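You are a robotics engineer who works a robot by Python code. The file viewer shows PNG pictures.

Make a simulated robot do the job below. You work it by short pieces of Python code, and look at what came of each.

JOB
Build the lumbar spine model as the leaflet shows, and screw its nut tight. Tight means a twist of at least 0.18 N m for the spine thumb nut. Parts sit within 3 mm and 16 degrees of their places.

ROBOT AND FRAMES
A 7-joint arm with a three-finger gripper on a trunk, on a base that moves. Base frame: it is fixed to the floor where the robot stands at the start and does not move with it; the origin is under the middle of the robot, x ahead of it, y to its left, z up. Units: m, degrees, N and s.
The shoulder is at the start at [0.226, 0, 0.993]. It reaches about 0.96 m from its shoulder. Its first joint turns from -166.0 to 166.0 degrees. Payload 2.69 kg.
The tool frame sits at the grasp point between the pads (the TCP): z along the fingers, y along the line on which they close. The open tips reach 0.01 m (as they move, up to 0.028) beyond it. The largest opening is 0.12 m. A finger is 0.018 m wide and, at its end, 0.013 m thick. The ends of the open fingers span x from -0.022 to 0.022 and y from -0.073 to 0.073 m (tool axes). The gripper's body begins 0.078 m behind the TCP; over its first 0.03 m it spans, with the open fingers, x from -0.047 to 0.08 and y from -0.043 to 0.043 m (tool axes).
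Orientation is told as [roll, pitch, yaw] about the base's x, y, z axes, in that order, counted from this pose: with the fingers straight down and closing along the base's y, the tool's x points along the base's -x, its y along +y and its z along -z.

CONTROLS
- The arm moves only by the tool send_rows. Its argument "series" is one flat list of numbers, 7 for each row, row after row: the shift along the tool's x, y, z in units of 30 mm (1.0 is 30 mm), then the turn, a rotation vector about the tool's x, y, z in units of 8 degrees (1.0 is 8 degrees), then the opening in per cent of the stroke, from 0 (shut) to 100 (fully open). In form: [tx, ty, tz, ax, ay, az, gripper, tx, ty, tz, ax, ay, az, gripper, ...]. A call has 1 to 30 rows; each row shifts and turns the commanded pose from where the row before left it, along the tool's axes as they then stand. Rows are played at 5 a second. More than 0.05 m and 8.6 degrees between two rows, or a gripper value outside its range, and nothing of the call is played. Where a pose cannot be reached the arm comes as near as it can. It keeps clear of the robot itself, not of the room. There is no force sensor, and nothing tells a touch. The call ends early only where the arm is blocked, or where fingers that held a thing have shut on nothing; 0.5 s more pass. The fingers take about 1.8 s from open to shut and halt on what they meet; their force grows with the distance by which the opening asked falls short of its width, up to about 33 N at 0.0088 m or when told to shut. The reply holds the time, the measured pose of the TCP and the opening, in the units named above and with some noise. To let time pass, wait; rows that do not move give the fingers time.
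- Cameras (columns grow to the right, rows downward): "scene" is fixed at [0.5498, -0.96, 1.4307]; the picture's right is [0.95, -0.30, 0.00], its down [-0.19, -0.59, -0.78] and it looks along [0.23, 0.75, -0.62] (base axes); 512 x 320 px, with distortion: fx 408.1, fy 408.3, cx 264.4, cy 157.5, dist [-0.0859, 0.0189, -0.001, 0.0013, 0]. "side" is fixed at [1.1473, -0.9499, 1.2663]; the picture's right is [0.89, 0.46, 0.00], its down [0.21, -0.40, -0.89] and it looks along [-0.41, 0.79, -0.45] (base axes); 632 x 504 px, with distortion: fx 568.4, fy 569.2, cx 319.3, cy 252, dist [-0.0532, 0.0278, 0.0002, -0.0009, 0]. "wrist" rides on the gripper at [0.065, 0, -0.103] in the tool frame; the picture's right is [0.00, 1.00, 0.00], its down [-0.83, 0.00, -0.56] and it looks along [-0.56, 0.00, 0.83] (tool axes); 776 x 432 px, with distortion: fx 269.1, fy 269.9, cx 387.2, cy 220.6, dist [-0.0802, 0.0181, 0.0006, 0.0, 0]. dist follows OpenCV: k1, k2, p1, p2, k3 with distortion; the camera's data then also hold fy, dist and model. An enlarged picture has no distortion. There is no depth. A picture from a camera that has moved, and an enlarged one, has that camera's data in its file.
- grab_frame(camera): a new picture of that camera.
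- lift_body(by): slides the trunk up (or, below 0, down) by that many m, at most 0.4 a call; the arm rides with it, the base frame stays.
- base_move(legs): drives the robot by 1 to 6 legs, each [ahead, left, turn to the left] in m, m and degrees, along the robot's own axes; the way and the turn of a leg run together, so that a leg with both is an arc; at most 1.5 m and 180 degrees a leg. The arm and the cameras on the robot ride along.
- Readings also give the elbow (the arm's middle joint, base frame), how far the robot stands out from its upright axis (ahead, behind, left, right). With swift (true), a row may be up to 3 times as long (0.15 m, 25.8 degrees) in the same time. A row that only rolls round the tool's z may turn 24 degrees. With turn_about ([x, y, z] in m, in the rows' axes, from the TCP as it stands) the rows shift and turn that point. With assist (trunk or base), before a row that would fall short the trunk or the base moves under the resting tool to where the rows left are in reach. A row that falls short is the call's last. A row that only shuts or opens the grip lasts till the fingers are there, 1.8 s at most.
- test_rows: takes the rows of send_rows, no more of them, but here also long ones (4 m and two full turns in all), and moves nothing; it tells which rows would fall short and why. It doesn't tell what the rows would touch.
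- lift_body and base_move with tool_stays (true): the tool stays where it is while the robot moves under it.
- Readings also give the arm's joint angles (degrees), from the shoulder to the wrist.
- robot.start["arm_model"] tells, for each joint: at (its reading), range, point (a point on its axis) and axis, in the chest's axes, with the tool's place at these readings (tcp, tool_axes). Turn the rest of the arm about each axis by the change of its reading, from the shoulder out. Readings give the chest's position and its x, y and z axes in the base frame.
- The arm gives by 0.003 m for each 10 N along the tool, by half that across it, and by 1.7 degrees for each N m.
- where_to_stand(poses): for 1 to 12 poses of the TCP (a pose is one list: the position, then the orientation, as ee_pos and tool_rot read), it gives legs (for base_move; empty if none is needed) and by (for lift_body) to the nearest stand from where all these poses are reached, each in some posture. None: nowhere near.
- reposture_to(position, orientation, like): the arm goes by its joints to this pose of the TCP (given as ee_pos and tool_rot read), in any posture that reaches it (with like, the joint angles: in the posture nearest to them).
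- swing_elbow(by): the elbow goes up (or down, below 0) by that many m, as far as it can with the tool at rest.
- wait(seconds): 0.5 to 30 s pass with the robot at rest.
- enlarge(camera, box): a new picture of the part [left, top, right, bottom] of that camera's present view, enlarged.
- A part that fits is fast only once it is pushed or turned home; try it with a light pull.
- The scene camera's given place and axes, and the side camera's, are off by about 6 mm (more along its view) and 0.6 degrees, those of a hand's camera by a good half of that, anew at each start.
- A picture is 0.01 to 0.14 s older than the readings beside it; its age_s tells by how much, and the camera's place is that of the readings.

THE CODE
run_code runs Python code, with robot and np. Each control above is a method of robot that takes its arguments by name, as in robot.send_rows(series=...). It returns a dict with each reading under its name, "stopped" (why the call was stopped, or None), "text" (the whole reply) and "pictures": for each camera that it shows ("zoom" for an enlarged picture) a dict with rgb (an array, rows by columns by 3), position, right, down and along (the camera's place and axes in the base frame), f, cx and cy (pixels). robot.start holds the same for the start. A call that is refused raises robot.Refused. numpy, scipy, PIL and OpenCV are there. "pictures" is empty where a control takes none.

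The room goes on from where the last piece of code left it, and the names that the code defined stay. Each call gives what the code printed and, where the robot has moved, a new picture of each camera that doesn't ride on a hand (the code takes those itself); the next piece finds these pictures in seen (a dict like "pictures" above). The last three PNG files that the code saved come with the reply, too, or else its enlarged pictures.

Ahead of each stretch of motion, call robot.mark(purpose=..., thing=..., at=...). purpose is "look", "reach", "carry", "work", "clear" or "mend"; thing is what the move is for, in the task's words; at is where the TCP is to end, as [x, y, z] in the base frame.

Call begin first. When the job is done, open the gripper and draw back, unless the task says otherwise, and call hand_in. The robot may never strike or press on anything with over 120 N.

Request:
begin()

```text
The code runs in /workdir/runs/start0.
time_s: 0.0
ee_pos: [0.4497, 0.3681, 1.0026]
tool_rot: [0.0, 0.0, 0.0]
opening: 0.1201
joint angles: [-1.0, 111.0, -68.0, 104.8, -63.4, 104.2, -66.7]
elbow: [0.5547, 0.0388, 1.136]
trunk travel left (down, up): [-0.57, 0.043]
robot x, y, heading: [0.0004, 0.0009, -0.1]
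stands out: [0.63, 0.306, 0.45, 0.306]
chest position: [0.1266, 0.0013, 0.9928]
chest axes: [[1.0, 0.0, 0.0], [0.0, 1.0, 0.0], [0.0, 0.0, 1.0]]
at 0 s; pictures: scene, side
```

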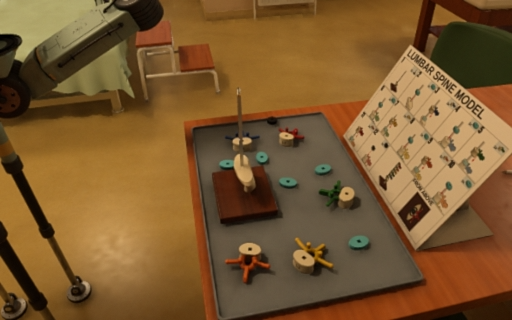

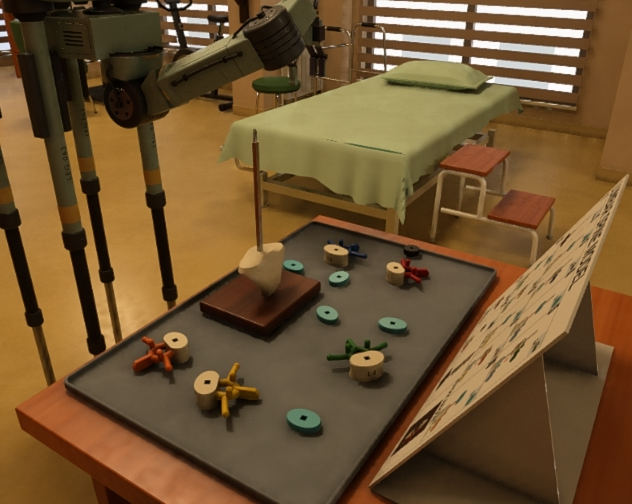

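```python
from PIL import Image
import cv2
print(robot.start.keys())
print(robot.start['text'])
print(robot.start['arm_model'])
def save(p,name):
    Image.fromarray(p['rgb'] if isinstance(p,dict) else p).save(name)
r=robot.enlarge(camera='scene',box=[340,40,512,255])
p=r['pictures']['zoom']; print({k:v for k,v in p.items() if k!='rgb'}, p['rgb'].shape)
save(p,'a.png')
r=robot.grab_frame(camera='wrist'); p=r['pictures']['wrist'];print({k:v for k,v in p.items() if k!='rgb'}, p['rgb'].shape)
save(p,'b.png')
```

```text
dict_keys(['stopped', 'text', 'time_s', 'ee_pos', 'tool_rot', 'opening', 'joint angles', 'elbow', 'trunk travel left (down, up)', 'robot x, y, heading', 'stands out', 'chest position', 'chest axes', 'pictures', 'arm_model'])
time_s: 0.0
ee_pos: [0.4497, 0.3681, 1.0026]
tool_rot: [0.0, 0.0, 0.0]
opening: 0.1201
joint angles: [-1.0, 111.0, -68.0, 104.8, -63.4, 104.2, -66.7]
elbow: [0.5547, 0.0388, 1.136]
trunk travel left (down, up): [-0.57, 0.043]
robot x, y, heading: [0.0004, 0.0009, -0.1]
stands out: [0.63, 0.306, 0.45, 0.306]
chest position: [0.1266, 0.0013, 0.9928]
chest axes: [[1.0, 0.0, 0.0], [0.0, 1.0, 0.0], [0.0, 0.0, 1.0]]
{'at': [-0.97, 110.95, -68.04, 104.77, -63.39, 104.23, -66.73], 'range': [[-164.0, 164.0], [-66.0, 124.0], [-147.0, 147.0], [2.0, 147.0], [-164.0, 164.0], [-115.0, 115.0], [-172.0, 172.0]], 'point': [[0.1, 0.0, 0.1], [0.1, 0.0, 0.0], [0.2008, 0.0017, 0.0386], [0.4309, 0.0383, 0.1411], [0.4173, 0.1498, 0.1848], [0.3237, 0.3677, 0.2452], [0.3237, 0.3678, 0.1752]], 'axis': [[0.0, 0.0, -1.0], [0.0169, -0.9999, 0.0], [0.9337, 0.0158, 0.3576], [-0.3253, -0.3796, 0.8661], [-0.3824, 0.8905, 0.2466], [-0.9189, -0.3945, -0.0007], [0.0004, 0.001, -1.0]], 'slides': [False, False, False, False, False, False, False], 'tcp': [0.3238, 0.368, 0.0098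], 'tool_axes': [[-1.0, 0.0007, -0.0004], [0.0007, 1.0, 0.001], [0.0004, 0.001, -1.0]]}
{'position': array([ 0.5498, -0.96  ,  1.4307]), 'right': array([ 0.9544, -0.2985,  0.    ]), 'down': array([-0.1852, -0.5923, -0.7841]), 'along': array([ 0.2341,  0.7484, -0.6206]), 'f': 586.9, 'cx': 108.6, 'cy': 174.6, 'age_s': 0.084} (320, 512, 3)
{'position': array([0.3857, 0.3682, 1.1062]), 'right': array([-5.4e-03,  1.0e+00,  7.0e-04]), 'down': array([0.8305, 0.0041, 0.557 ]), 'along': array([ 0.557 ,  0.0036, -0.8305]), 'f': 269.1, 'cx': 387.2, 'cy': 220.6, 'fy': 269.9, 'dist': array([-0.0802,  0.0181,  0.0006,  0.    ,  0.    ]), 'model': 'radial', 'age_s': 0.036} (432, 776, 3)
at 0 s; pictures: a.png, b.png
```

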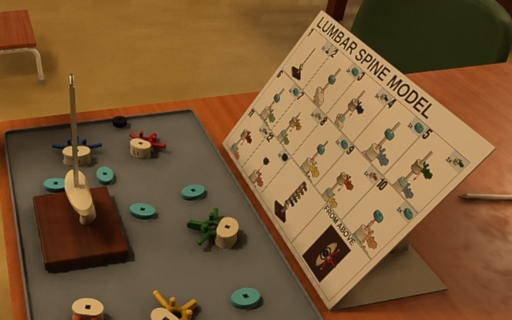

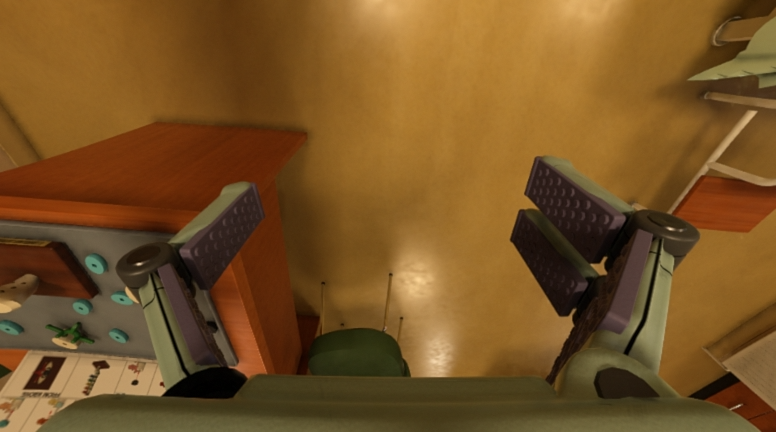

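```python
def mosaic(cam,box,S=6):
    base=robot.grab_frame(camera=cam)['pictures'][cam]
    H,W=base['rgb'].shape[:2]
    tw,th=W/S,H/S
    l,t,rr,b=box
    f=base['f']*S
    cx=(base['cx']-l)*S; cy=(base['cy']-t)*S
    OW,OH=int((rr-l)*S),int((b-t)*S)
    acc=np.zeros((OH,OW,3),np.float32); wt=np.zeros((OH,OW),np.float32)
    nx=max(1,int(np.ceil((rr-l-tw)/(tw*0.8)))+1); ny=max(1,int(np.ceil((b-t-th)/(th*0.8)))+1)
    for x0 in np.linspace(l,max(l,rr-tw),nx):
        for y0 in np.linspace(t,max(t,b-th),ny):
            x0=min(max(0,x0),W-tw); y0=min(max(0,y0),H-th)
            bx=[int(x0),int(y0),int(min(W,int(x0)+round(tw))),int(min(H,int(y0)+round(th)))]
            p=robot.enlarge(camera=cam,box=bx)['pictures']['zoom']
            Rp=np.array([p['right'],p['down'],p['along']]); Rb=np.array([base['right'],base['down'],base['along']])
            Kp=np.array([[p['f'],0,p['cx']],[0,p.get('fy',p['f']),p['cy']],[0,0,1]])
            Ko=np.array([[f,0,cx],[0,f,cy],[0,0,1]])
            Hm=Ko@np.linalg.inv(Kp)
            im=cv2.warpPerspective(p['rgb'].astype(np.float32),Hm,(OW,OH),flags=cv2.INTER_LINEAR)
            m=np.zeros(p['rgb'].shape[:2],np.float32); m[3:-3,3:-3]=1
            m=cv2.warpPerspective(m,Hm,(OW,OH))
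            acc+=im*m[...,None]; wt+=m
    out=(acc/np.maximum(wt,1e-6)[...,None]).clip(0,255).astype(np.uint8)
    return dict(rgb=out,position=np.array(base['position']),right=np.array(base['right']),down=np.array(base['down']),along=np.array(base['along']),f=f,cx=cx,cy=cy)
L=mosaic('scene',[335,35,525,260])
save(L,'a.png')
print(L['rgb'].shape, robot.grab_frame(camera='scene').get('time_s'))
```

```text
(1350, 1140, 3) None
at 0 s; pictures: a.png
```

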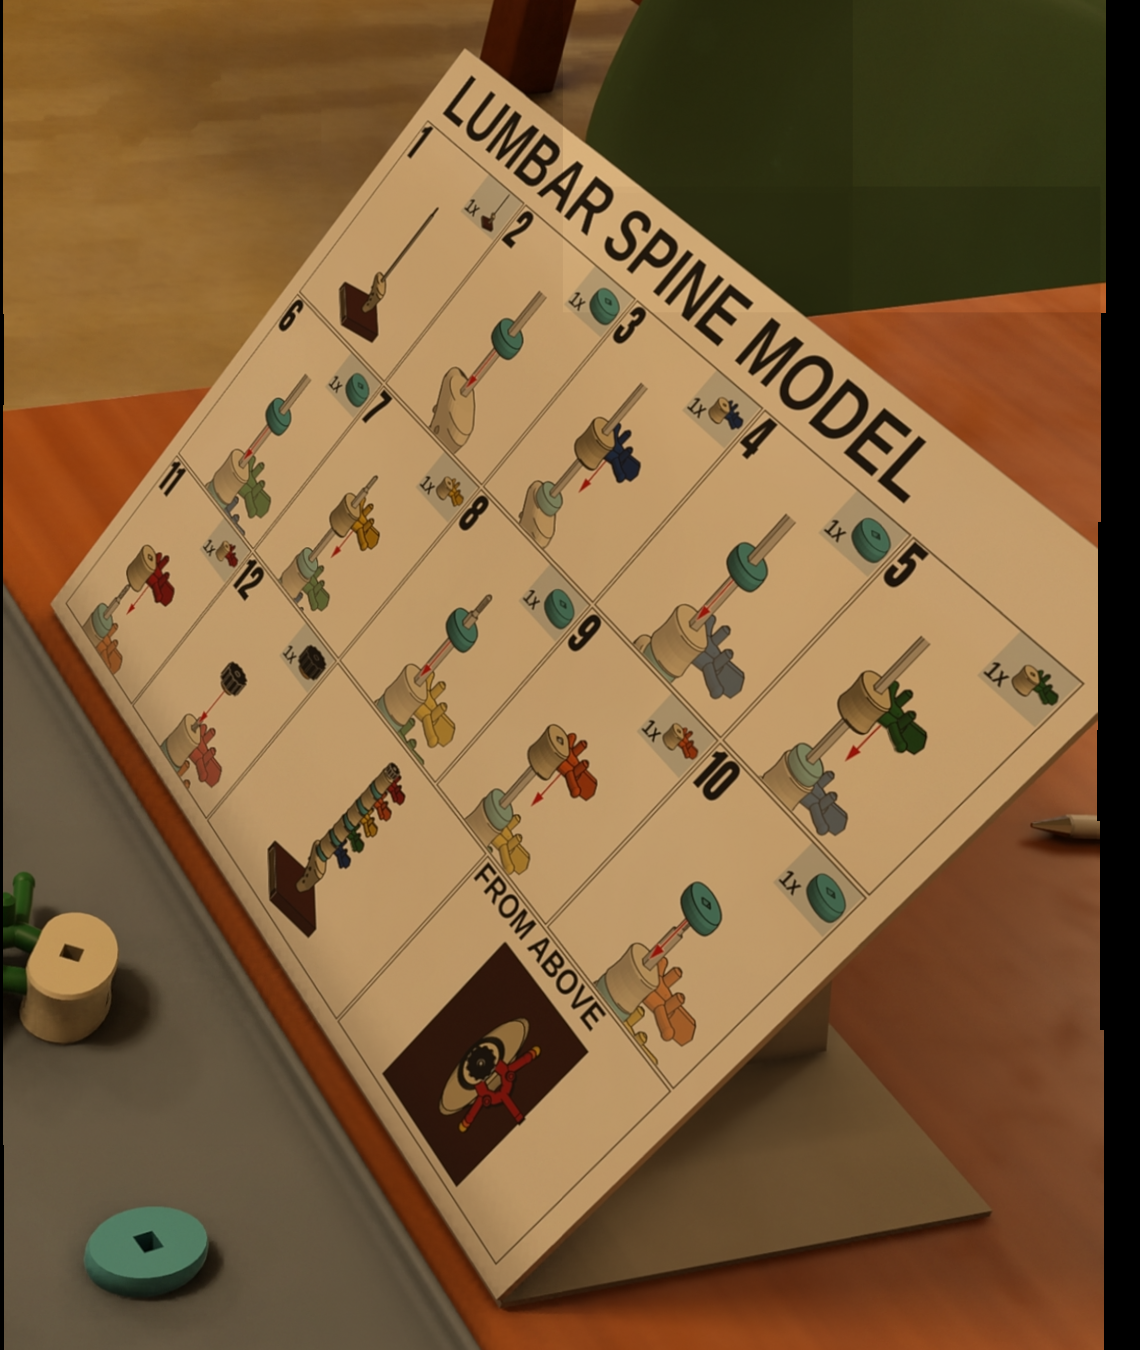

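```python
src=np.float32([[427,121],[1083,684],[497,1263],[66,604]])
dst=np.float32([[20,20],[1820,20],[1820,1220],[20,1220]])
Hm=cv2.getPerspectiveTransform(src,dst)
LR=cv2.warpPerspective(L['rgb'],Hm,(1840,1240),flags=cv2.INTER_CUBIC)
save(LR,'a.png')
S1=mosaic('scene',[170,75,435,320]); save(S1,'b.png')
S2=mosaic('side',[110,115,450,450],S=5); save(S2,'c.png')
```

```text
at 0 s; pictures: a.png, b.png, c.png
```

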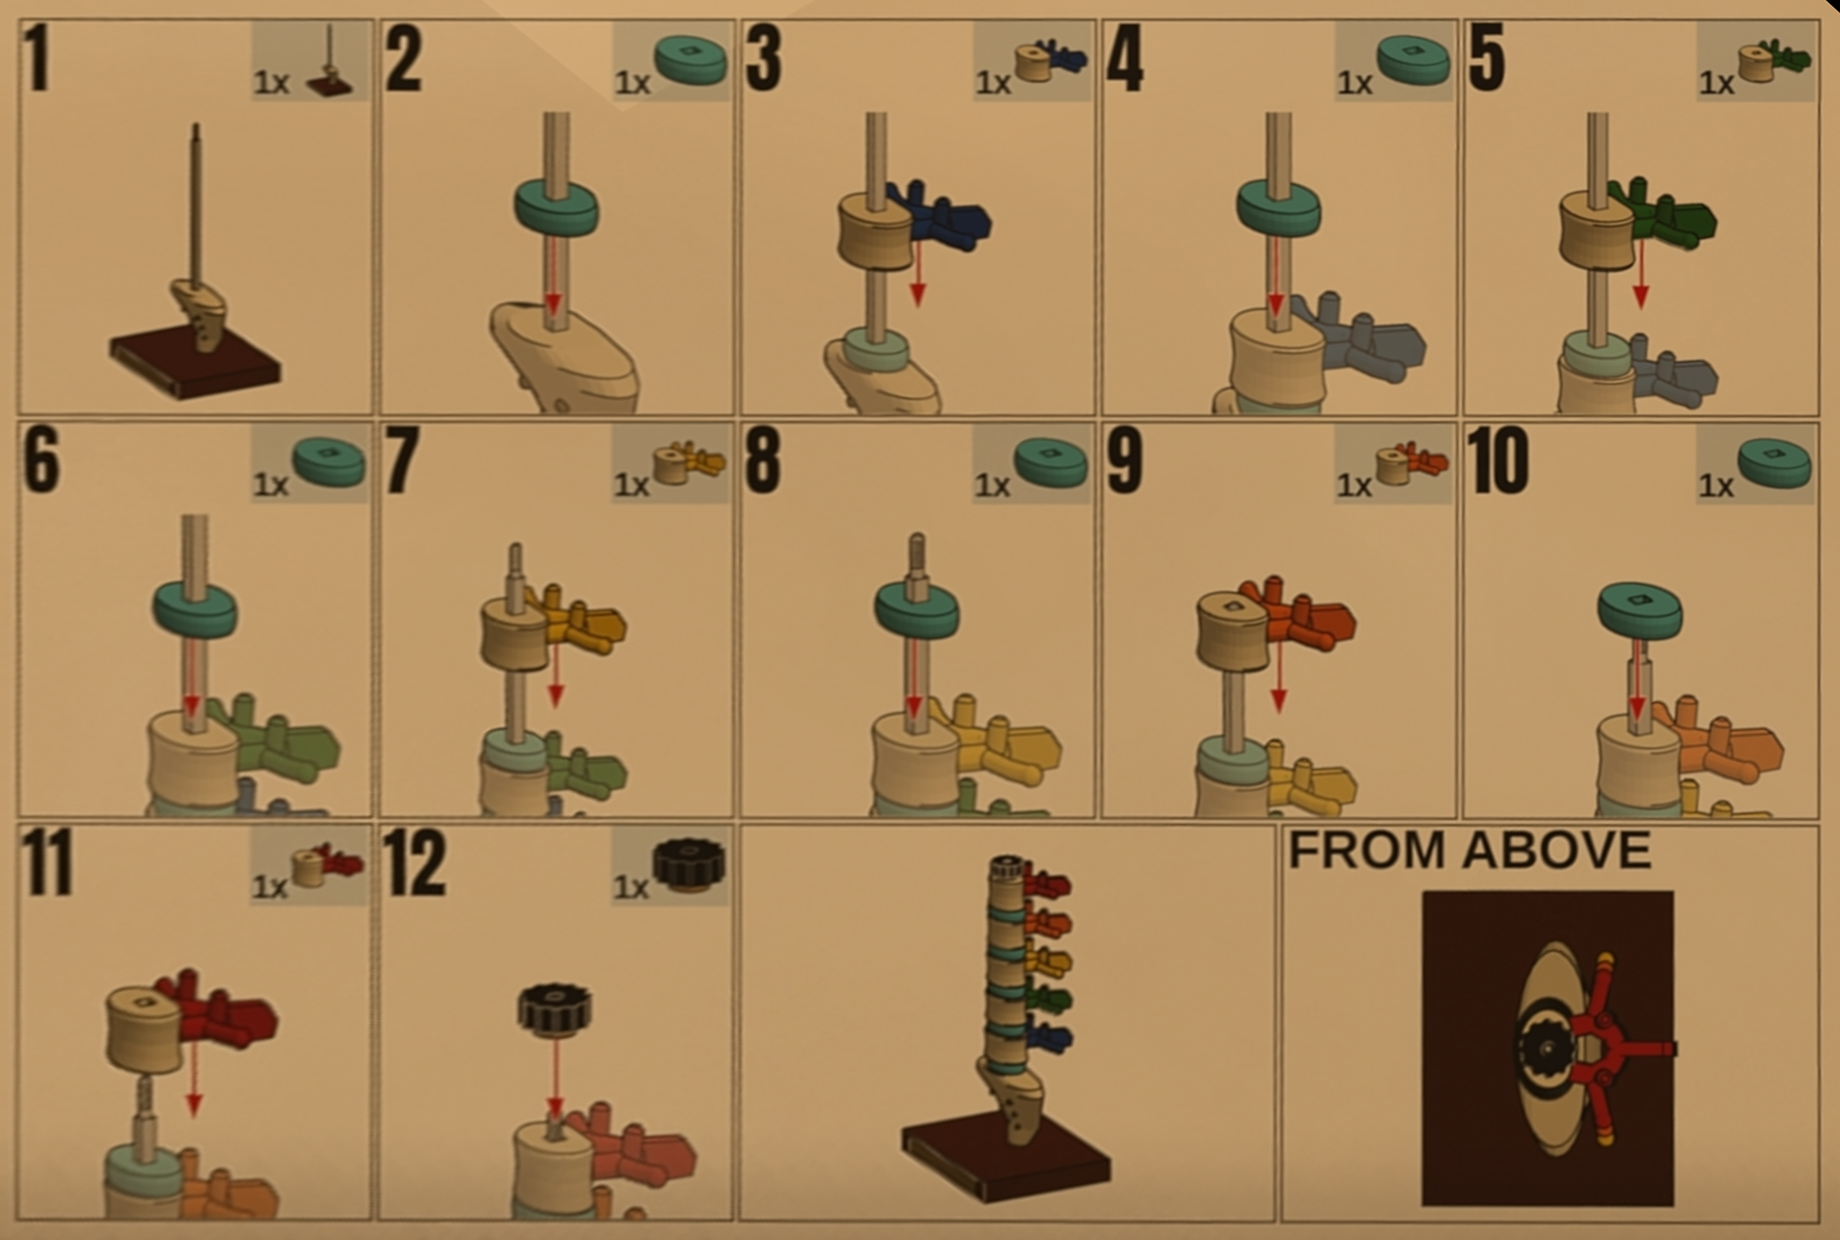

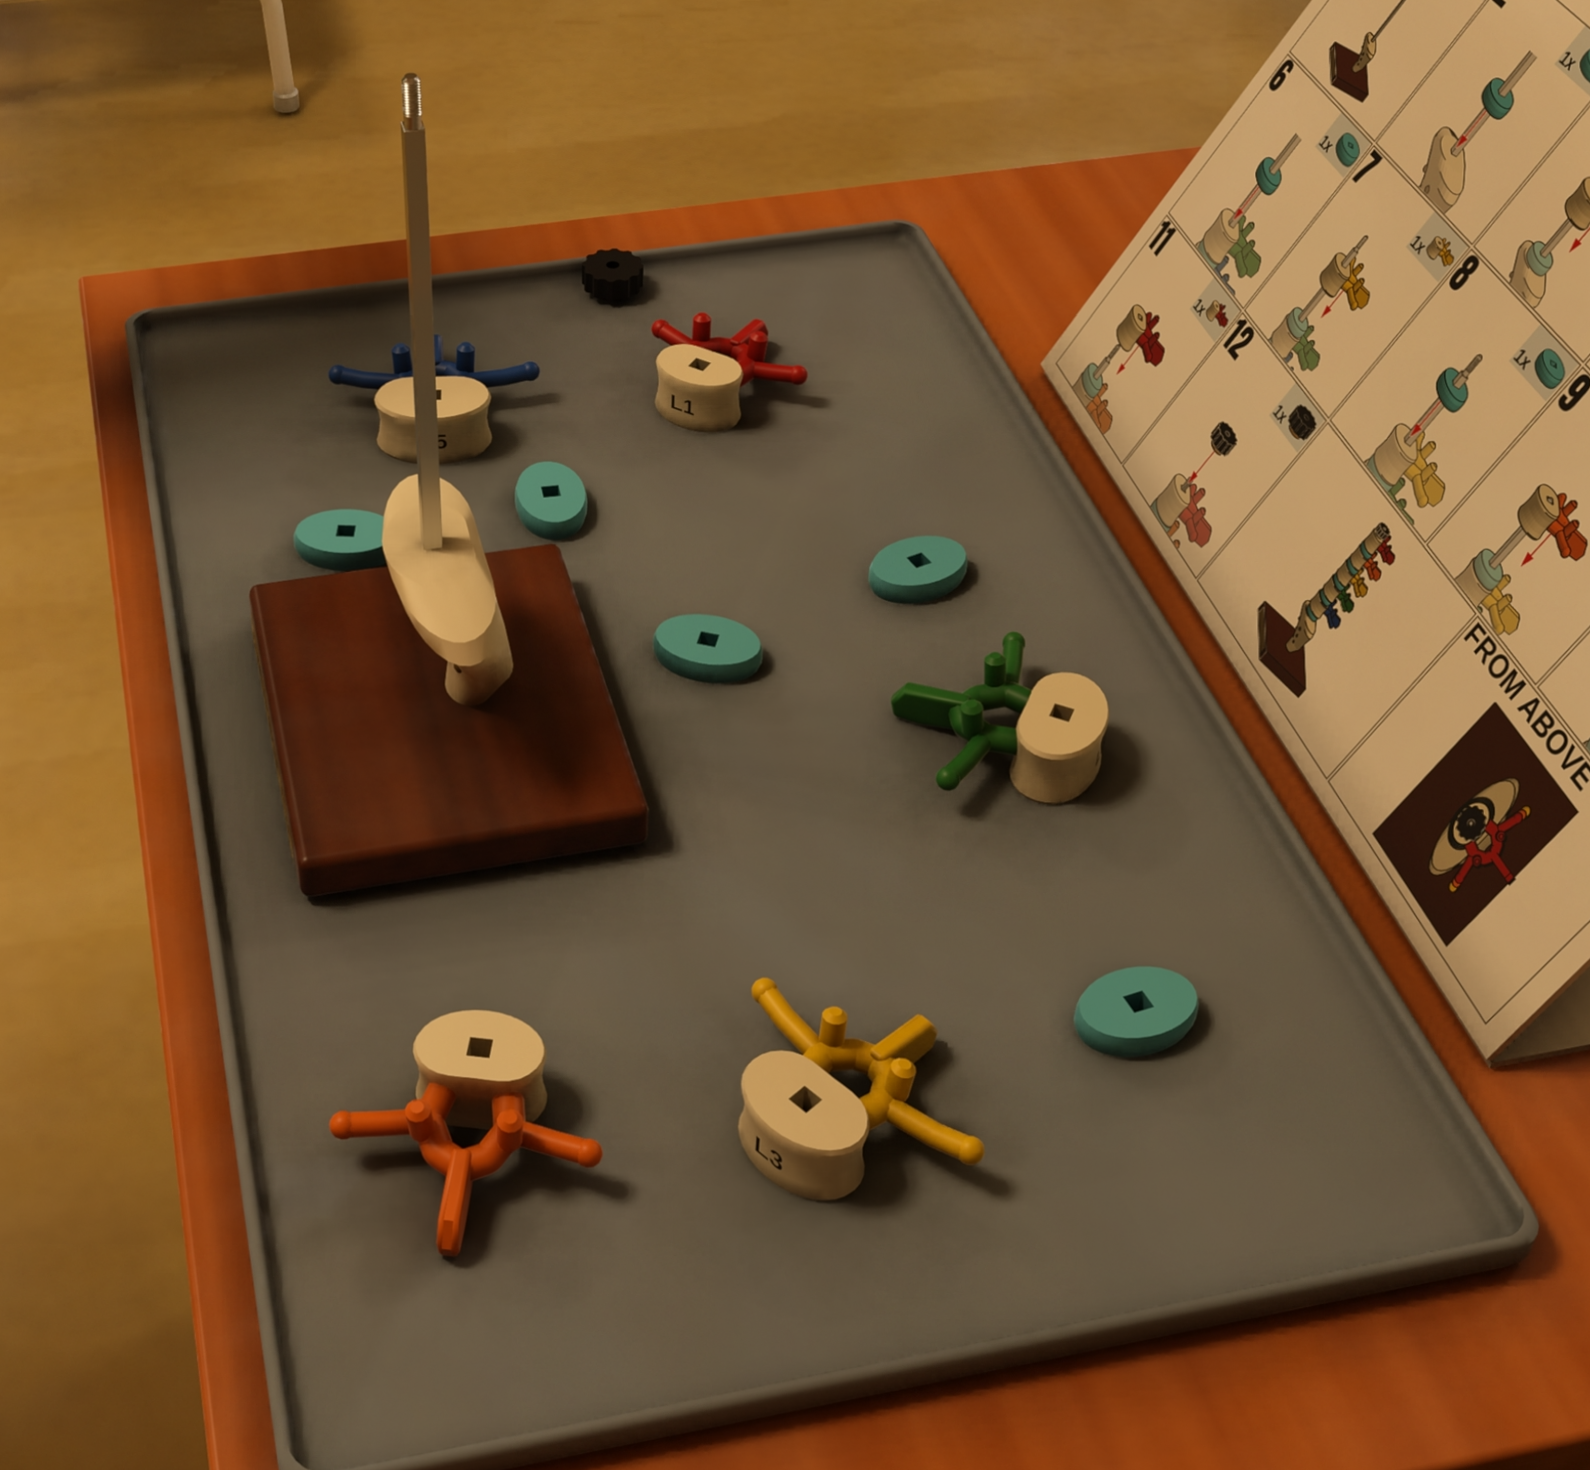

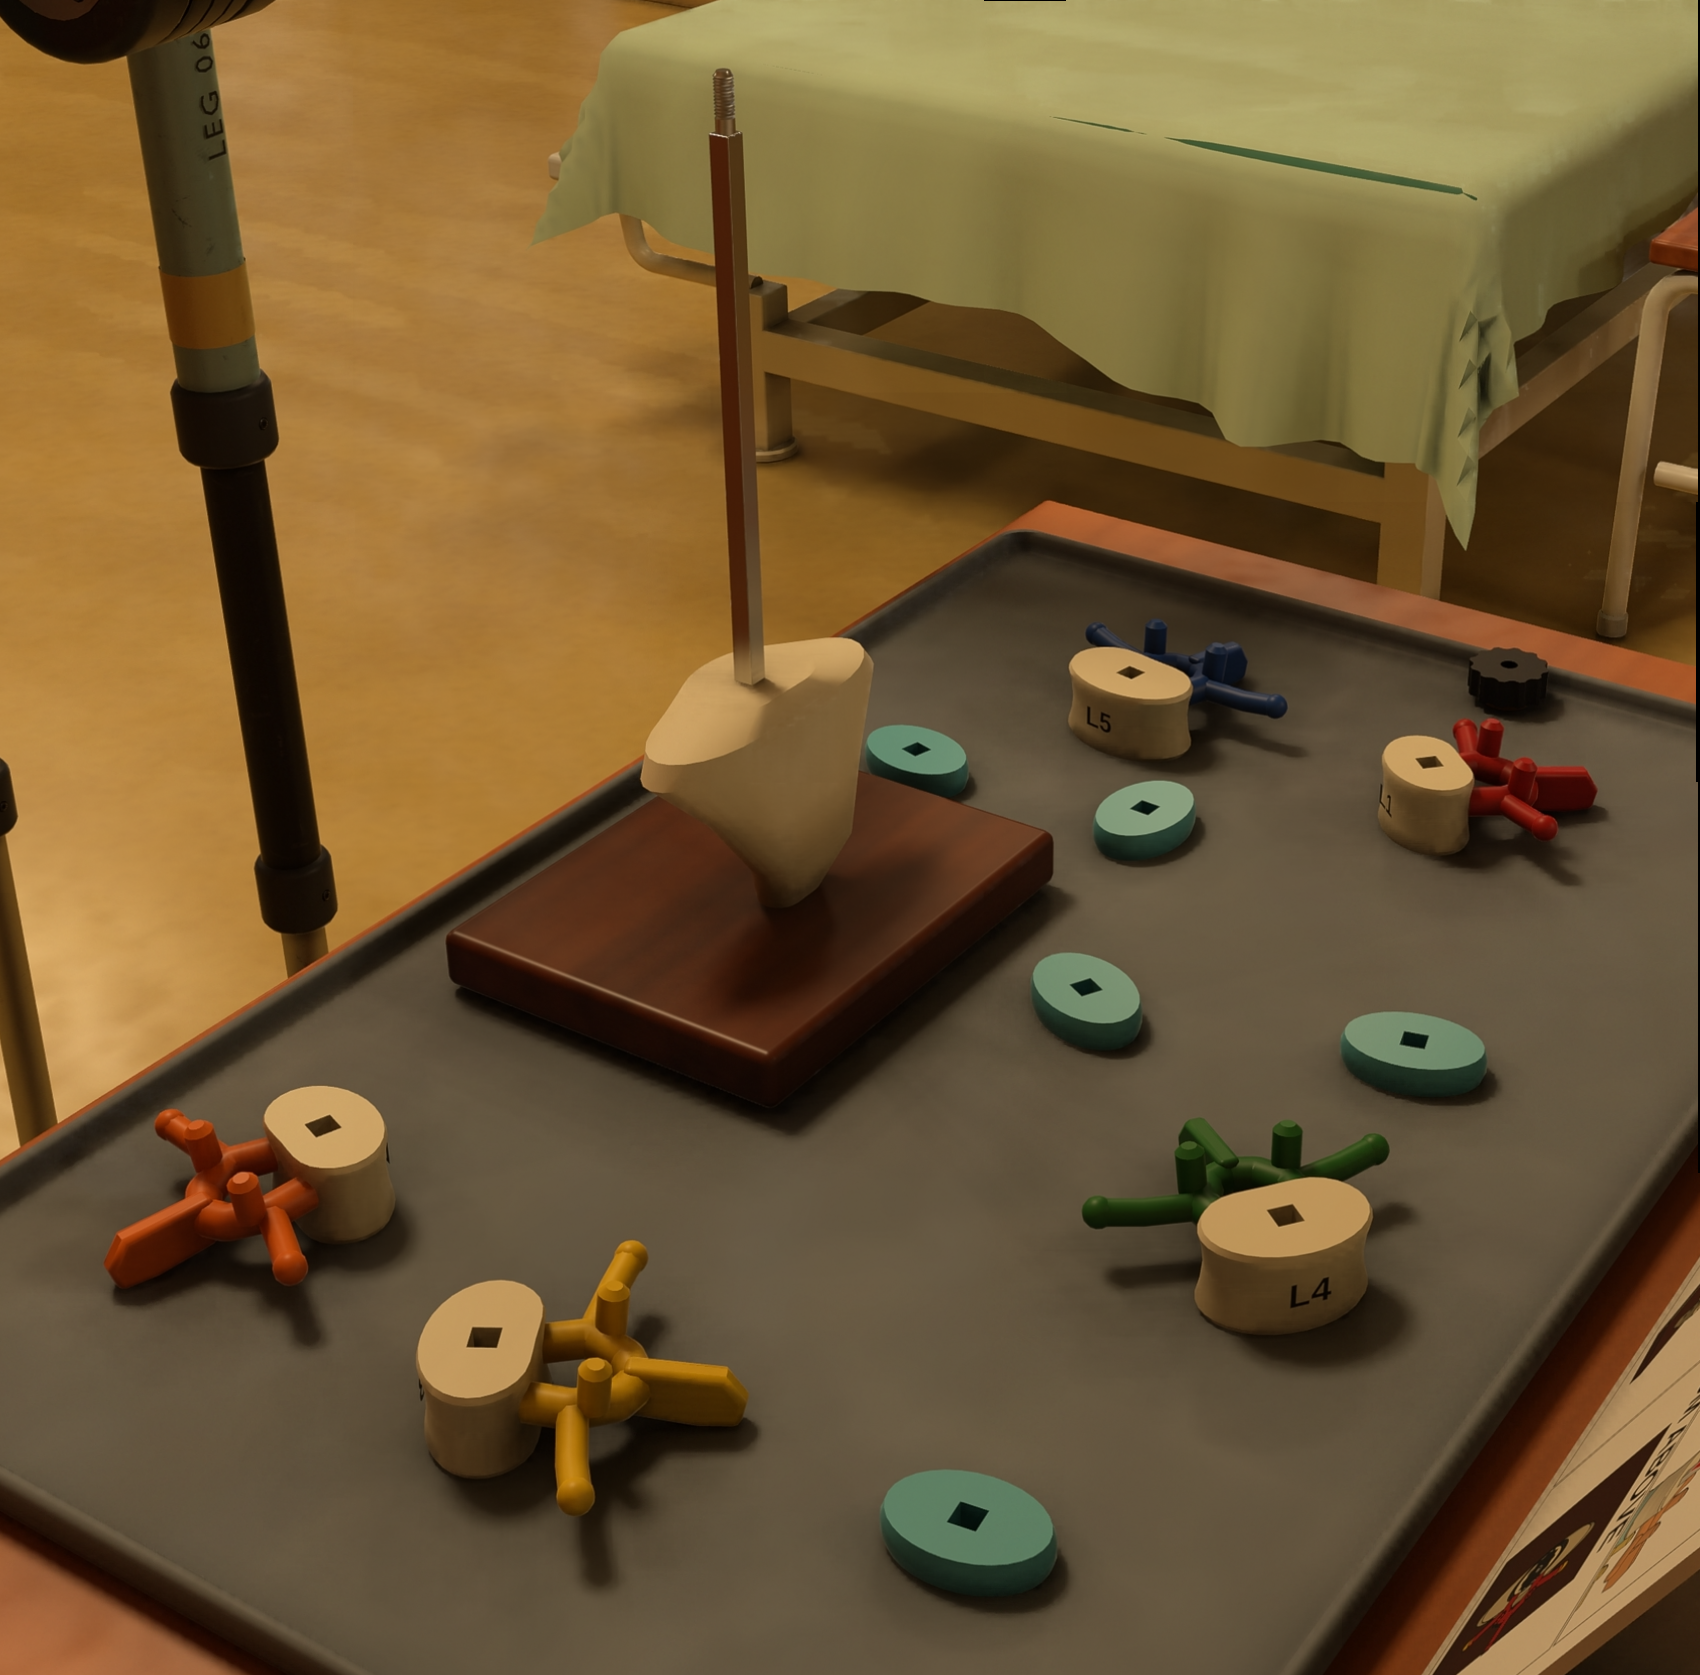

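```python
from scipy.spatial.transform import Rotation as Rot
from scipy.optimize import least_squares
np.set_printoptions(precision=4,suppress=True,linewidth=150)
def camR(p): return np.array([p['right'],p['down'],p['along']],float)
def ray(p,uv):
    d=np.array([(uv[0]-p['cx'])/p['f'],(uv[1]-p['cy'])/p.get('fy',p['f']),1.0])
    if 'dist' in p:
        K=np.array([[p['f'],0,p['cx']],[0,p['fy'],p['cy']],[0,0,1.]])
        x=cv2.undistortPoints(np.array([[uv]],float),K,np.array(p['dist']))[0,0]; d=np.array([x[0],x[1],1])
    d=camR(p).T@d
    return np.array(p['position'],float),d/np.linalg.norm(d)
def proj(p,X):
    X=np.asarray(X,float); c=(X-p['position'])@camR(p).T
    x=c[...,0]/c[...,2]; y=c[...,1]/c[...,2]
    if 'dist' in p:
        k1,k2,p1,p2,k3=p['dist']; r2=x*x+y*y; s=1+k1*r2+k2*r2**2+k3*r2**3
        x,y=x*s+2*p1*x*y+p2*(r2+2*x*x), y*s+p1*(r2+2*y*y)+2*p2*x*y
    return np.stack([p['f']*x+p['cx'],p.get('fy',p['f'])*y+p['cy']],-1)
def tri(obs):
    A=np.zeros((3,3));b=np.zeros(3)
    for p,uv in obs:
        o,d=ray(p,uv);M=np.eye(3)-np.outer(d,d);A+=M;b+=M@o
    X=np.linalg.solve(A,b)
    res=[np.linalg.norm(np.cross(X-ray(p,uv)[0],ray(p,uv)[1])) for p,uv in obs]
    return X,np.array(res)
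def onz(p,uv,z):
    o,d=ray(p,uv);return o+d*(z-o[2])/d[2]
pts={'tip':((411,76),(722,71)),'sq':((413,126),(725,133)),'foot':((431,543),(749,679)),
'L5':((433,395),(1130,672)),'L1':((699,364),(1429,762)),'nut':((613,265),(1508,664)),
'dA':((346,531),(916,749)),'dB':((550,491),(1144,807)),'dC':((708,639),(1086,987)),'dD':((918,560),(1414,1040)),'dE':((1138,1001),(968,1516)),
'L4':((1062,712),(1285,1215)),'L2':((479,1048),(322,1125)),'L3':((805,1099),(484,1337)),
'b1':((301,862),(449,934)),'b2':((646,808),(772,1056)),'b3':((557,545),(1052,831)),'tab':((80,278),(1047,501))}
P={}
for k,(a,b) in pts.items():
    X,res=tri([(S1,a),(S2,b)]);P[k]=X;print(k,X,res*1000)
```

```text
tip [ 0.7078 -0.292   1.0585] [1.6886 1.6886]
sq [ 0.7077 -0.2921  1.0408] [1.7533 1.7533]
foot [ 0.7071 -0.2933  0.8692] [1.0725 1.0725]
L5 [ 0.7531 -0.1148  0.802 ] [1.5511 1.5511]
L1 [ 0.8727 -0.1259  0.8002] [1.0277 1.0277]
nut [ 0.8664 -0.0229  0.7903] [1.3966 1.3966]
dA [ 0.6986 -0.1768  0.7866] [1.4029 1.4029]
dB [ 0.7879 -0.1754  0.7854] [1.1302 1.1302]
dC [ 0.8199 -0.2843  0.7847] [0.7224 0.7224]
dD [ 0.9198 -0.263   0.7832] [0.4821 0.4821]
dE [ 0.8961 -0.5     0.7831] [0.2274 0.2274]
L4 [ 0.9259 -0.3783  0.7991] [0.0701 0.0701]
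L2 [ 0.6746 -0.4666  0.8021] [0.4621 0.4621]
L3 [ 0.7677 -0.5163  0.8004] [0.0671 0.0671]
b1 [ 0.6384 -0.3646  0.7968] [0.8595 0.8595]
b2 [ 0.7628 -0.3749  0.796 ] [1.029 1.029]
b3 [ 0.7764 -0.223   0.7966] [1.6669 1.6669]
tab [0.6233 0.072  0.7722] [2.2899 2.2899]
at 0 s; pictures: none, as the robot has not moved
```

```python
BASE={c:robot.grab_frame(camera=c)['pictures'][c] for c in ['scene','side']}
def zoomat(cam,X=None,S=6,uv=None):
    b=BASE[cam] if cam in BASE else robot.grab_frame(camera=cam)['pictures'][cam]
    H,W=b['rgb'].shape[:2]
    u,v=proj(b,X) if uv is None else uv
    w,h=W/S,H/S
    l=int(round(min(max(0,u-w/2),W-w-0.5)));t=int(round(min(max(0,v-h/2),H-h-0.5)))
    return robot.enlarge(camera=cam,box=[l,t,min(W,l+int(round(w))),min(H,t+int(round(h)))])['pictures']['zoom']
def ortho(p,c,half=0.06,res=0.0002,z=None):
    # x to the right, y up
    n=int(round(2*half/res)); g=(np.arange(n)-n/2)*res
    X=np.stack(list(np.meshgrid(c[0]+g,c[1]-g))+[np.full((n,n),c[2] if z is None else z)],-1)
    uv=proj(p,X).astype(np.float32)
    return cv2.remap(p['rgb'],uv[...,0],uv[...,1],cv2.INTER_CUBIC)
Z0={}
names=['dA','dB','dC','dD','dE','L5','L4','L3','L2','L1','nut','tip','foot']
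for k in names:
    Z0[k]={c:zoomat(c,P[k]) for c in BASE}
def grid(ims,nc):
    h=max(i.shape[0] for i in ims);w=max(i.shape[1] for i in ims)
    nr=(len(ims)+nc-1)//nc; out=np.zeros((h*nr,w*nc,3),np.uint8)
    for i,im in enumerate(ims): out[i//nc*h:i//nc*h+im.shape[0],i%nc*w:i%nc*w+im.shape[1]]=im
    return out
save(grid([ortho(Z0[k][c],P[k],0.03,0.0002) for c in BASE for k in names[:5]+['nut']],6),'a.png')
save(grid([ortho(Z0[k][c],P[k],0.07,0.0004) for c in BASE for k in names[5:10]],5),'b.png')
save(grid([cv2.resize(Z0[k][c]['rgb'],None,fx=1.5,fy=1.5,interpolation=cv2.INTER_CUBIC) for k in ['tip','foot'] for c in BASE],2),'c.png')
```

```text
at 0 s; pictures: a.png, b.png, c.png
```

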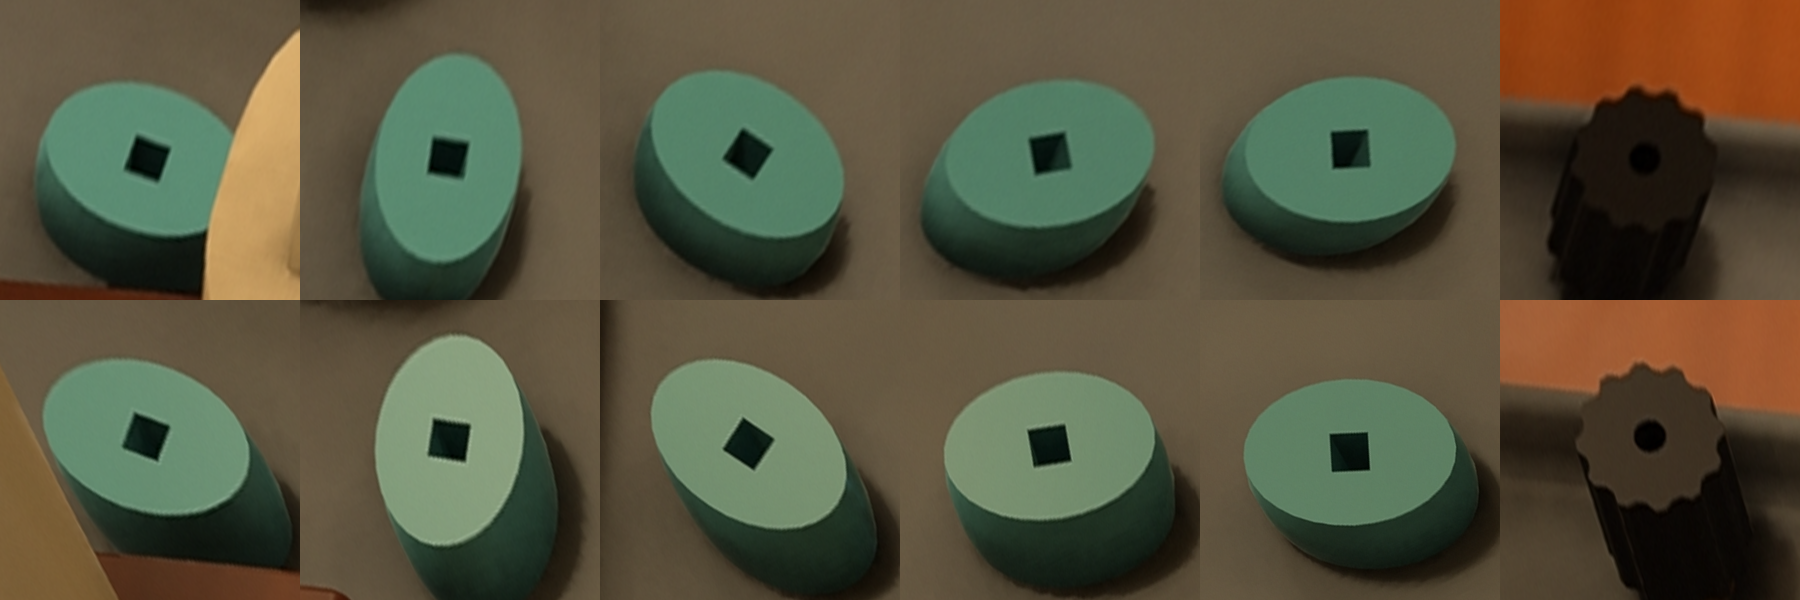

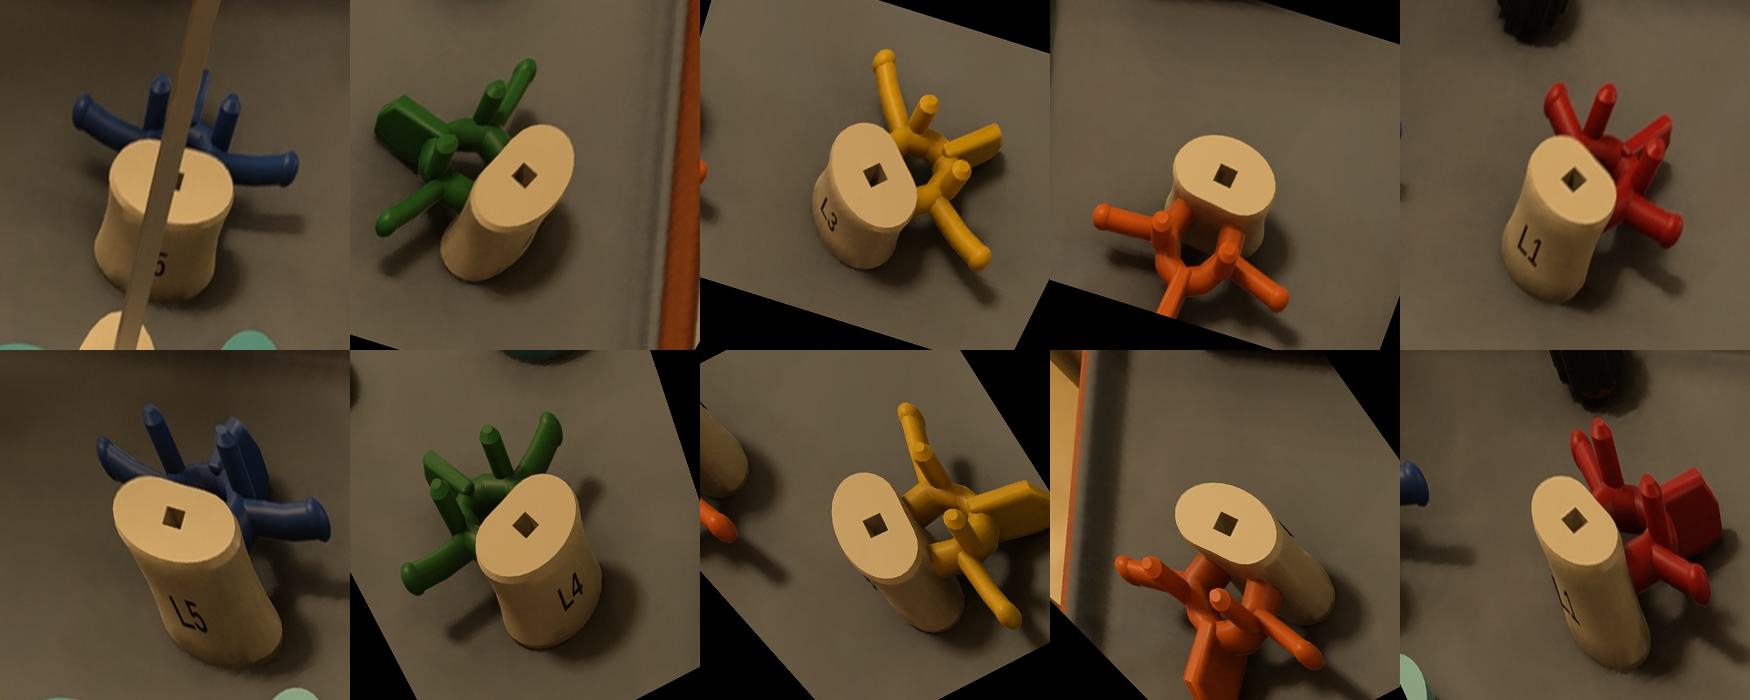

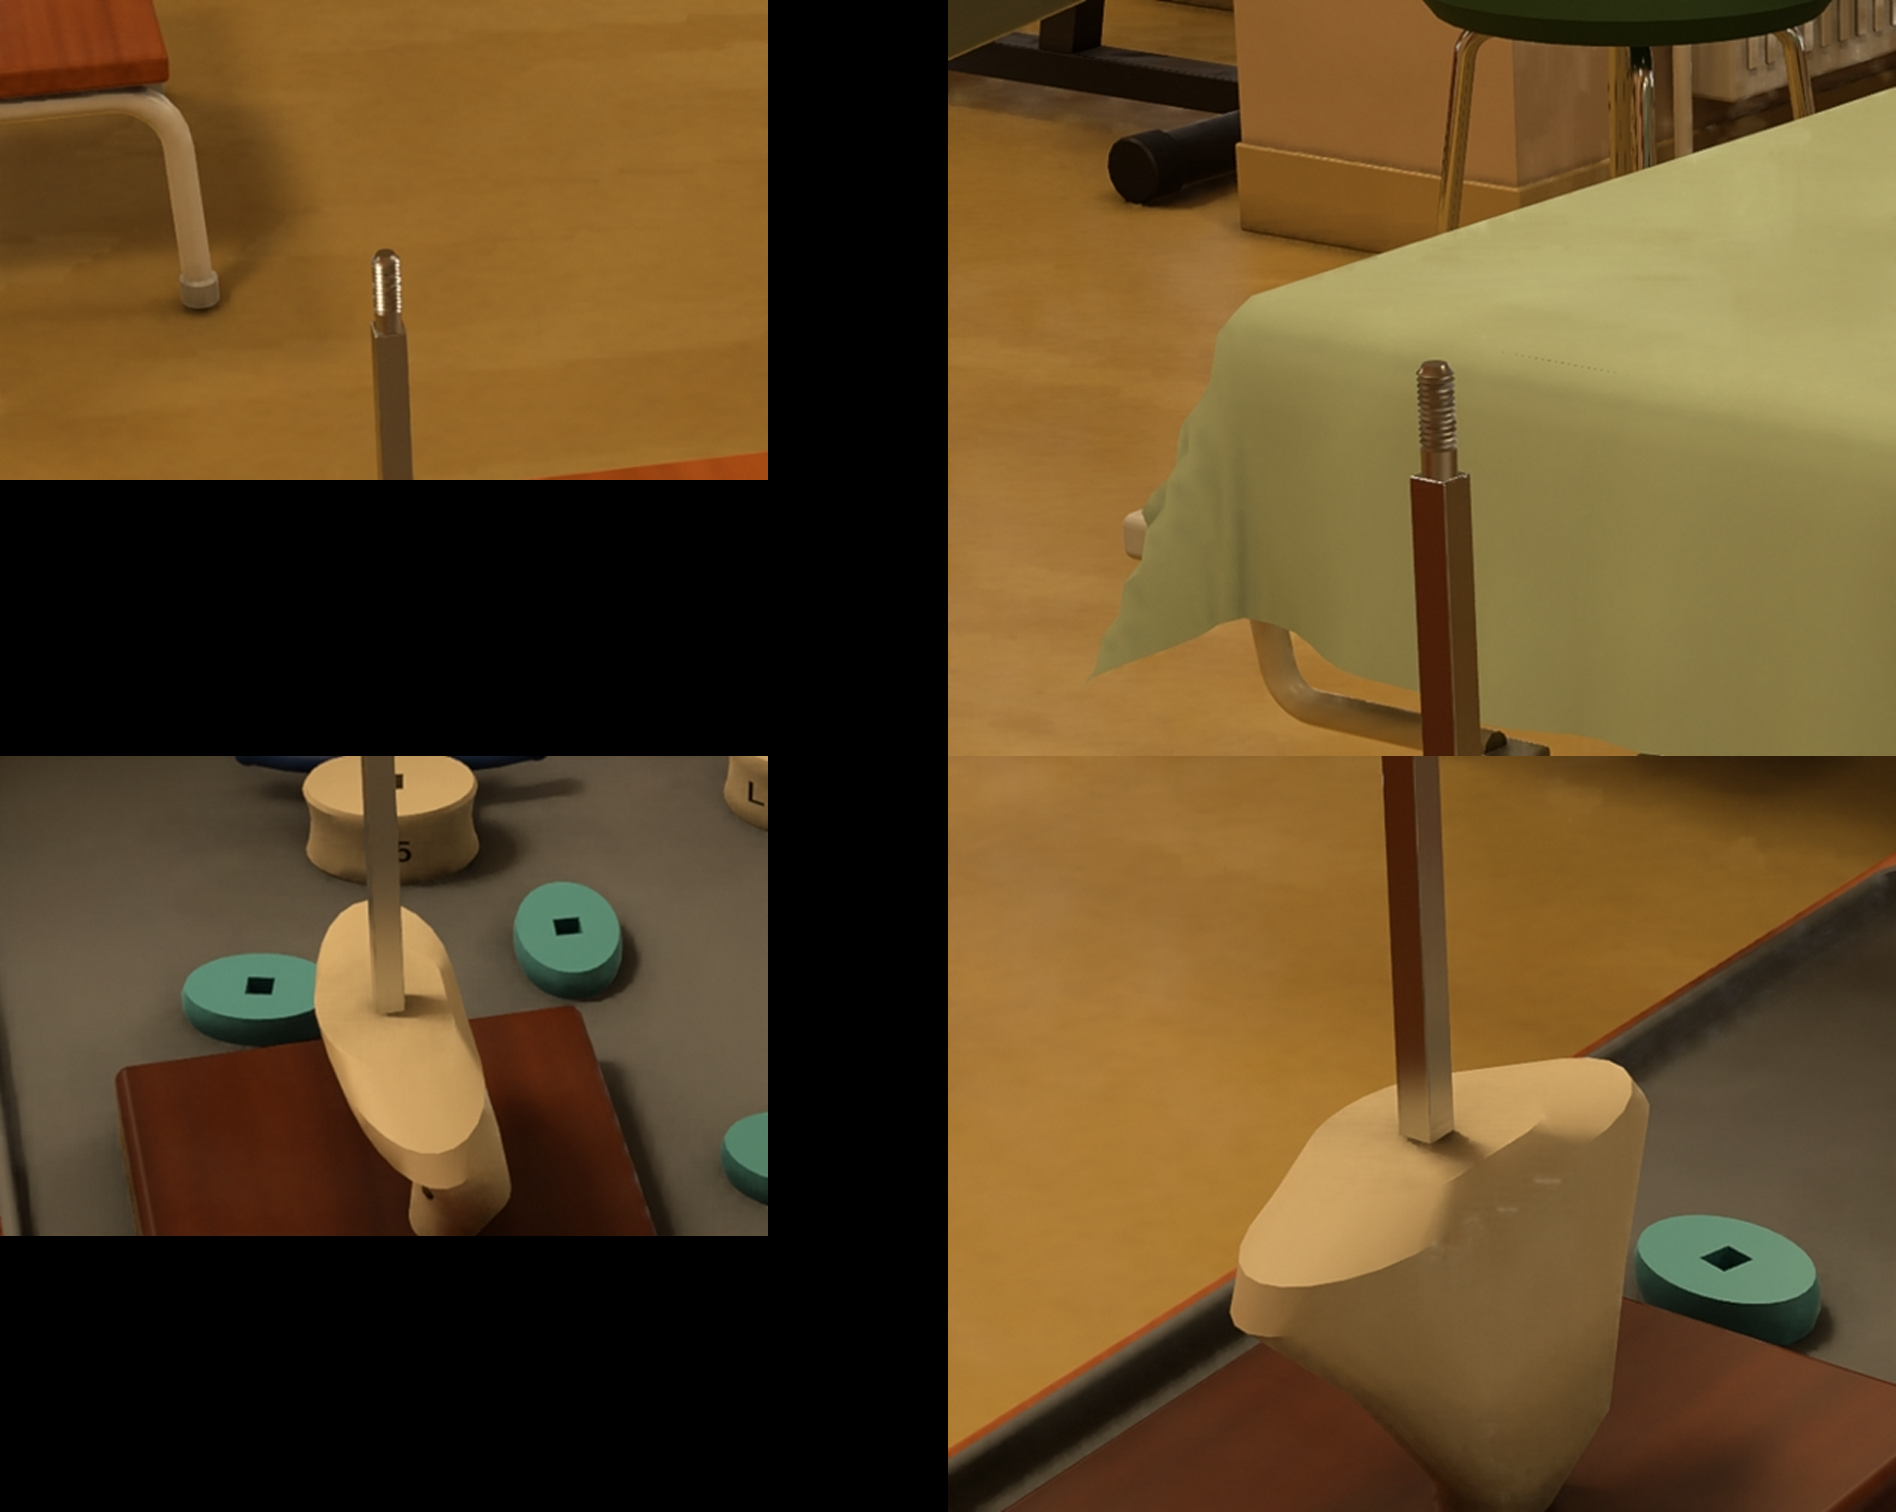

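```python
AM=robot.start['arm_model']
q0=np.array(AM['at']);JP=np.array(AM['point']);JA=np.array(AM['axis']);JA/=np.linalg.norm(JA,axis=1)[:,None];JR=np.array(AM['range'])
def fk(q,chest=np.zeros(3),Rc=np.eye(3)):
    R=np.eye(3);t=np.zeros(3);pts=[];ax=[]
    for i in range(7):
        pts.append(R@JP[i]+t);ax.append(R@JA[i])
        Ri=Rot.from_rotvec(JA[i]*np.radians(q[i]-q0[i])).as_matrix()
        t=R@(JP[i]-Ri@JP[i])+t;R=R@Ri
    return Rc@(R@np.array(AM['tcp'])+t)+chest, Rc@R@np.array(AM['tool_axes']).T, np.array(pts)@Rc.T+chest, np.array(ax)@Rc.T
print(fk(np.zeros(7)))
print(fk(np.array([0,130,0,90,0,50,0])))
ch=np.array(robot.start['chest position'])
t,R,pp,ax=fk(q0,ch)
M1=mosaic('scene',[0,0,256,320],S=3);M2=mosaic('side',[0,0,360,400],S=2.4)
ims=[]
for M in (M1,M2):
    im=(255*(M['rgb']/255.)**0.6).astype(np.uint8).copy()
    for x in list(pp)+[t]:
        u=proj(M,x);cv2.circle(im,(int(u[0]),int(u[1])),4,(255,0,0),-1)
        d=(x-M['position'])@M['along'];cv2.circle(im,(int(u[0]),int(u[1])),int(M['f']*0.05/d),(0,255,255),1)
    ims.append(im)
save(grid(ims,2),'a.png')
print(robot.where_to_stand(poses=[[0.896,-0.5,0.8,0,0,-88],[0.926,-0.378,0.81,0,0,138],[0.866,-0.023,0.8,0,0,0],[0.708,-0.292,1.12,0,0,-5],[0.675,-0.467,0.81,0,0,-115],[0.70,-0.177,0.8,0,0,69]])['text'])
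```

```text
(array([ 0.1   ,  0.    , -0.9554]), array([[-1.    ,  0.0004, -0.    ],
       [ 0.0004,  1.    ,  0.    ],
       [ 0.    ,  0.    , -1.    ]]), array([[ 0.1   ,  0.    ,  0.1   ],
       [ 0.1   ,  0.    ,  0.    ],
       [ 0.1   , -0.    , -0.108 ],
       [ 0.1353, -0.    , -0.36  ],
       [ 0.1001,  0.    , -0.4753],
       [ 0.1   ,  0.    , -0.72  ],
       [ 0.0999, -0.    , -0.79  ]]), array([[ 0.    ,  0.    , -1.    ],
       [-0.    , -1.    ,  0.    ],
       [ 0.0001,  0.    , -1.    ],
       [-0.0001, -1.    , -0.    ],
       [-0.0001,  0.0001, -1.    ],
       [-0.0003, -1.    ,  0.    ],
       [-0.    ,  0.    , -1.    ]]))
(array([-0.0866, -0.    ,  0.5569]), array([[ 0.    , -0.0001, -1.    ],
       [ 0.0001,  1.    , -0.0001],
       [ 1.    , -0.0001,  0.    ]]), array([[ 0.1   ,  0.    ,  0.1   ],
       [ 0.1   ,  0.    ,  0.    ],
       [ 0.1827, -0.    ,  0.0694],
       [ 0.3531, -0.    ,  0.2585],
       [ 0.306 ,  0.    ,  0.3694],
       [ 0.1488, -0.    ,  0.5569],
       [ 0.0788, -0.    ,  0.557 ]]), array([[ 0.    ,  0.    , -1.    ],
       [-0.    , -1.    ,  0.    ],
       [ 0.766 , -0.    ,  0.6428],
       [ 0.    , -1.    , -0.0001],
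       [-0.6427, -0.    ,  0.7661],
       [ 0.0002, -1.    ,  0.    ],
       [-1.    , -0.0001,  0.    ]]))
legs: [[0.15, -0.225, 0.0]]
by: 0.0
at 0 s; pictures: scene, side, a.png
```

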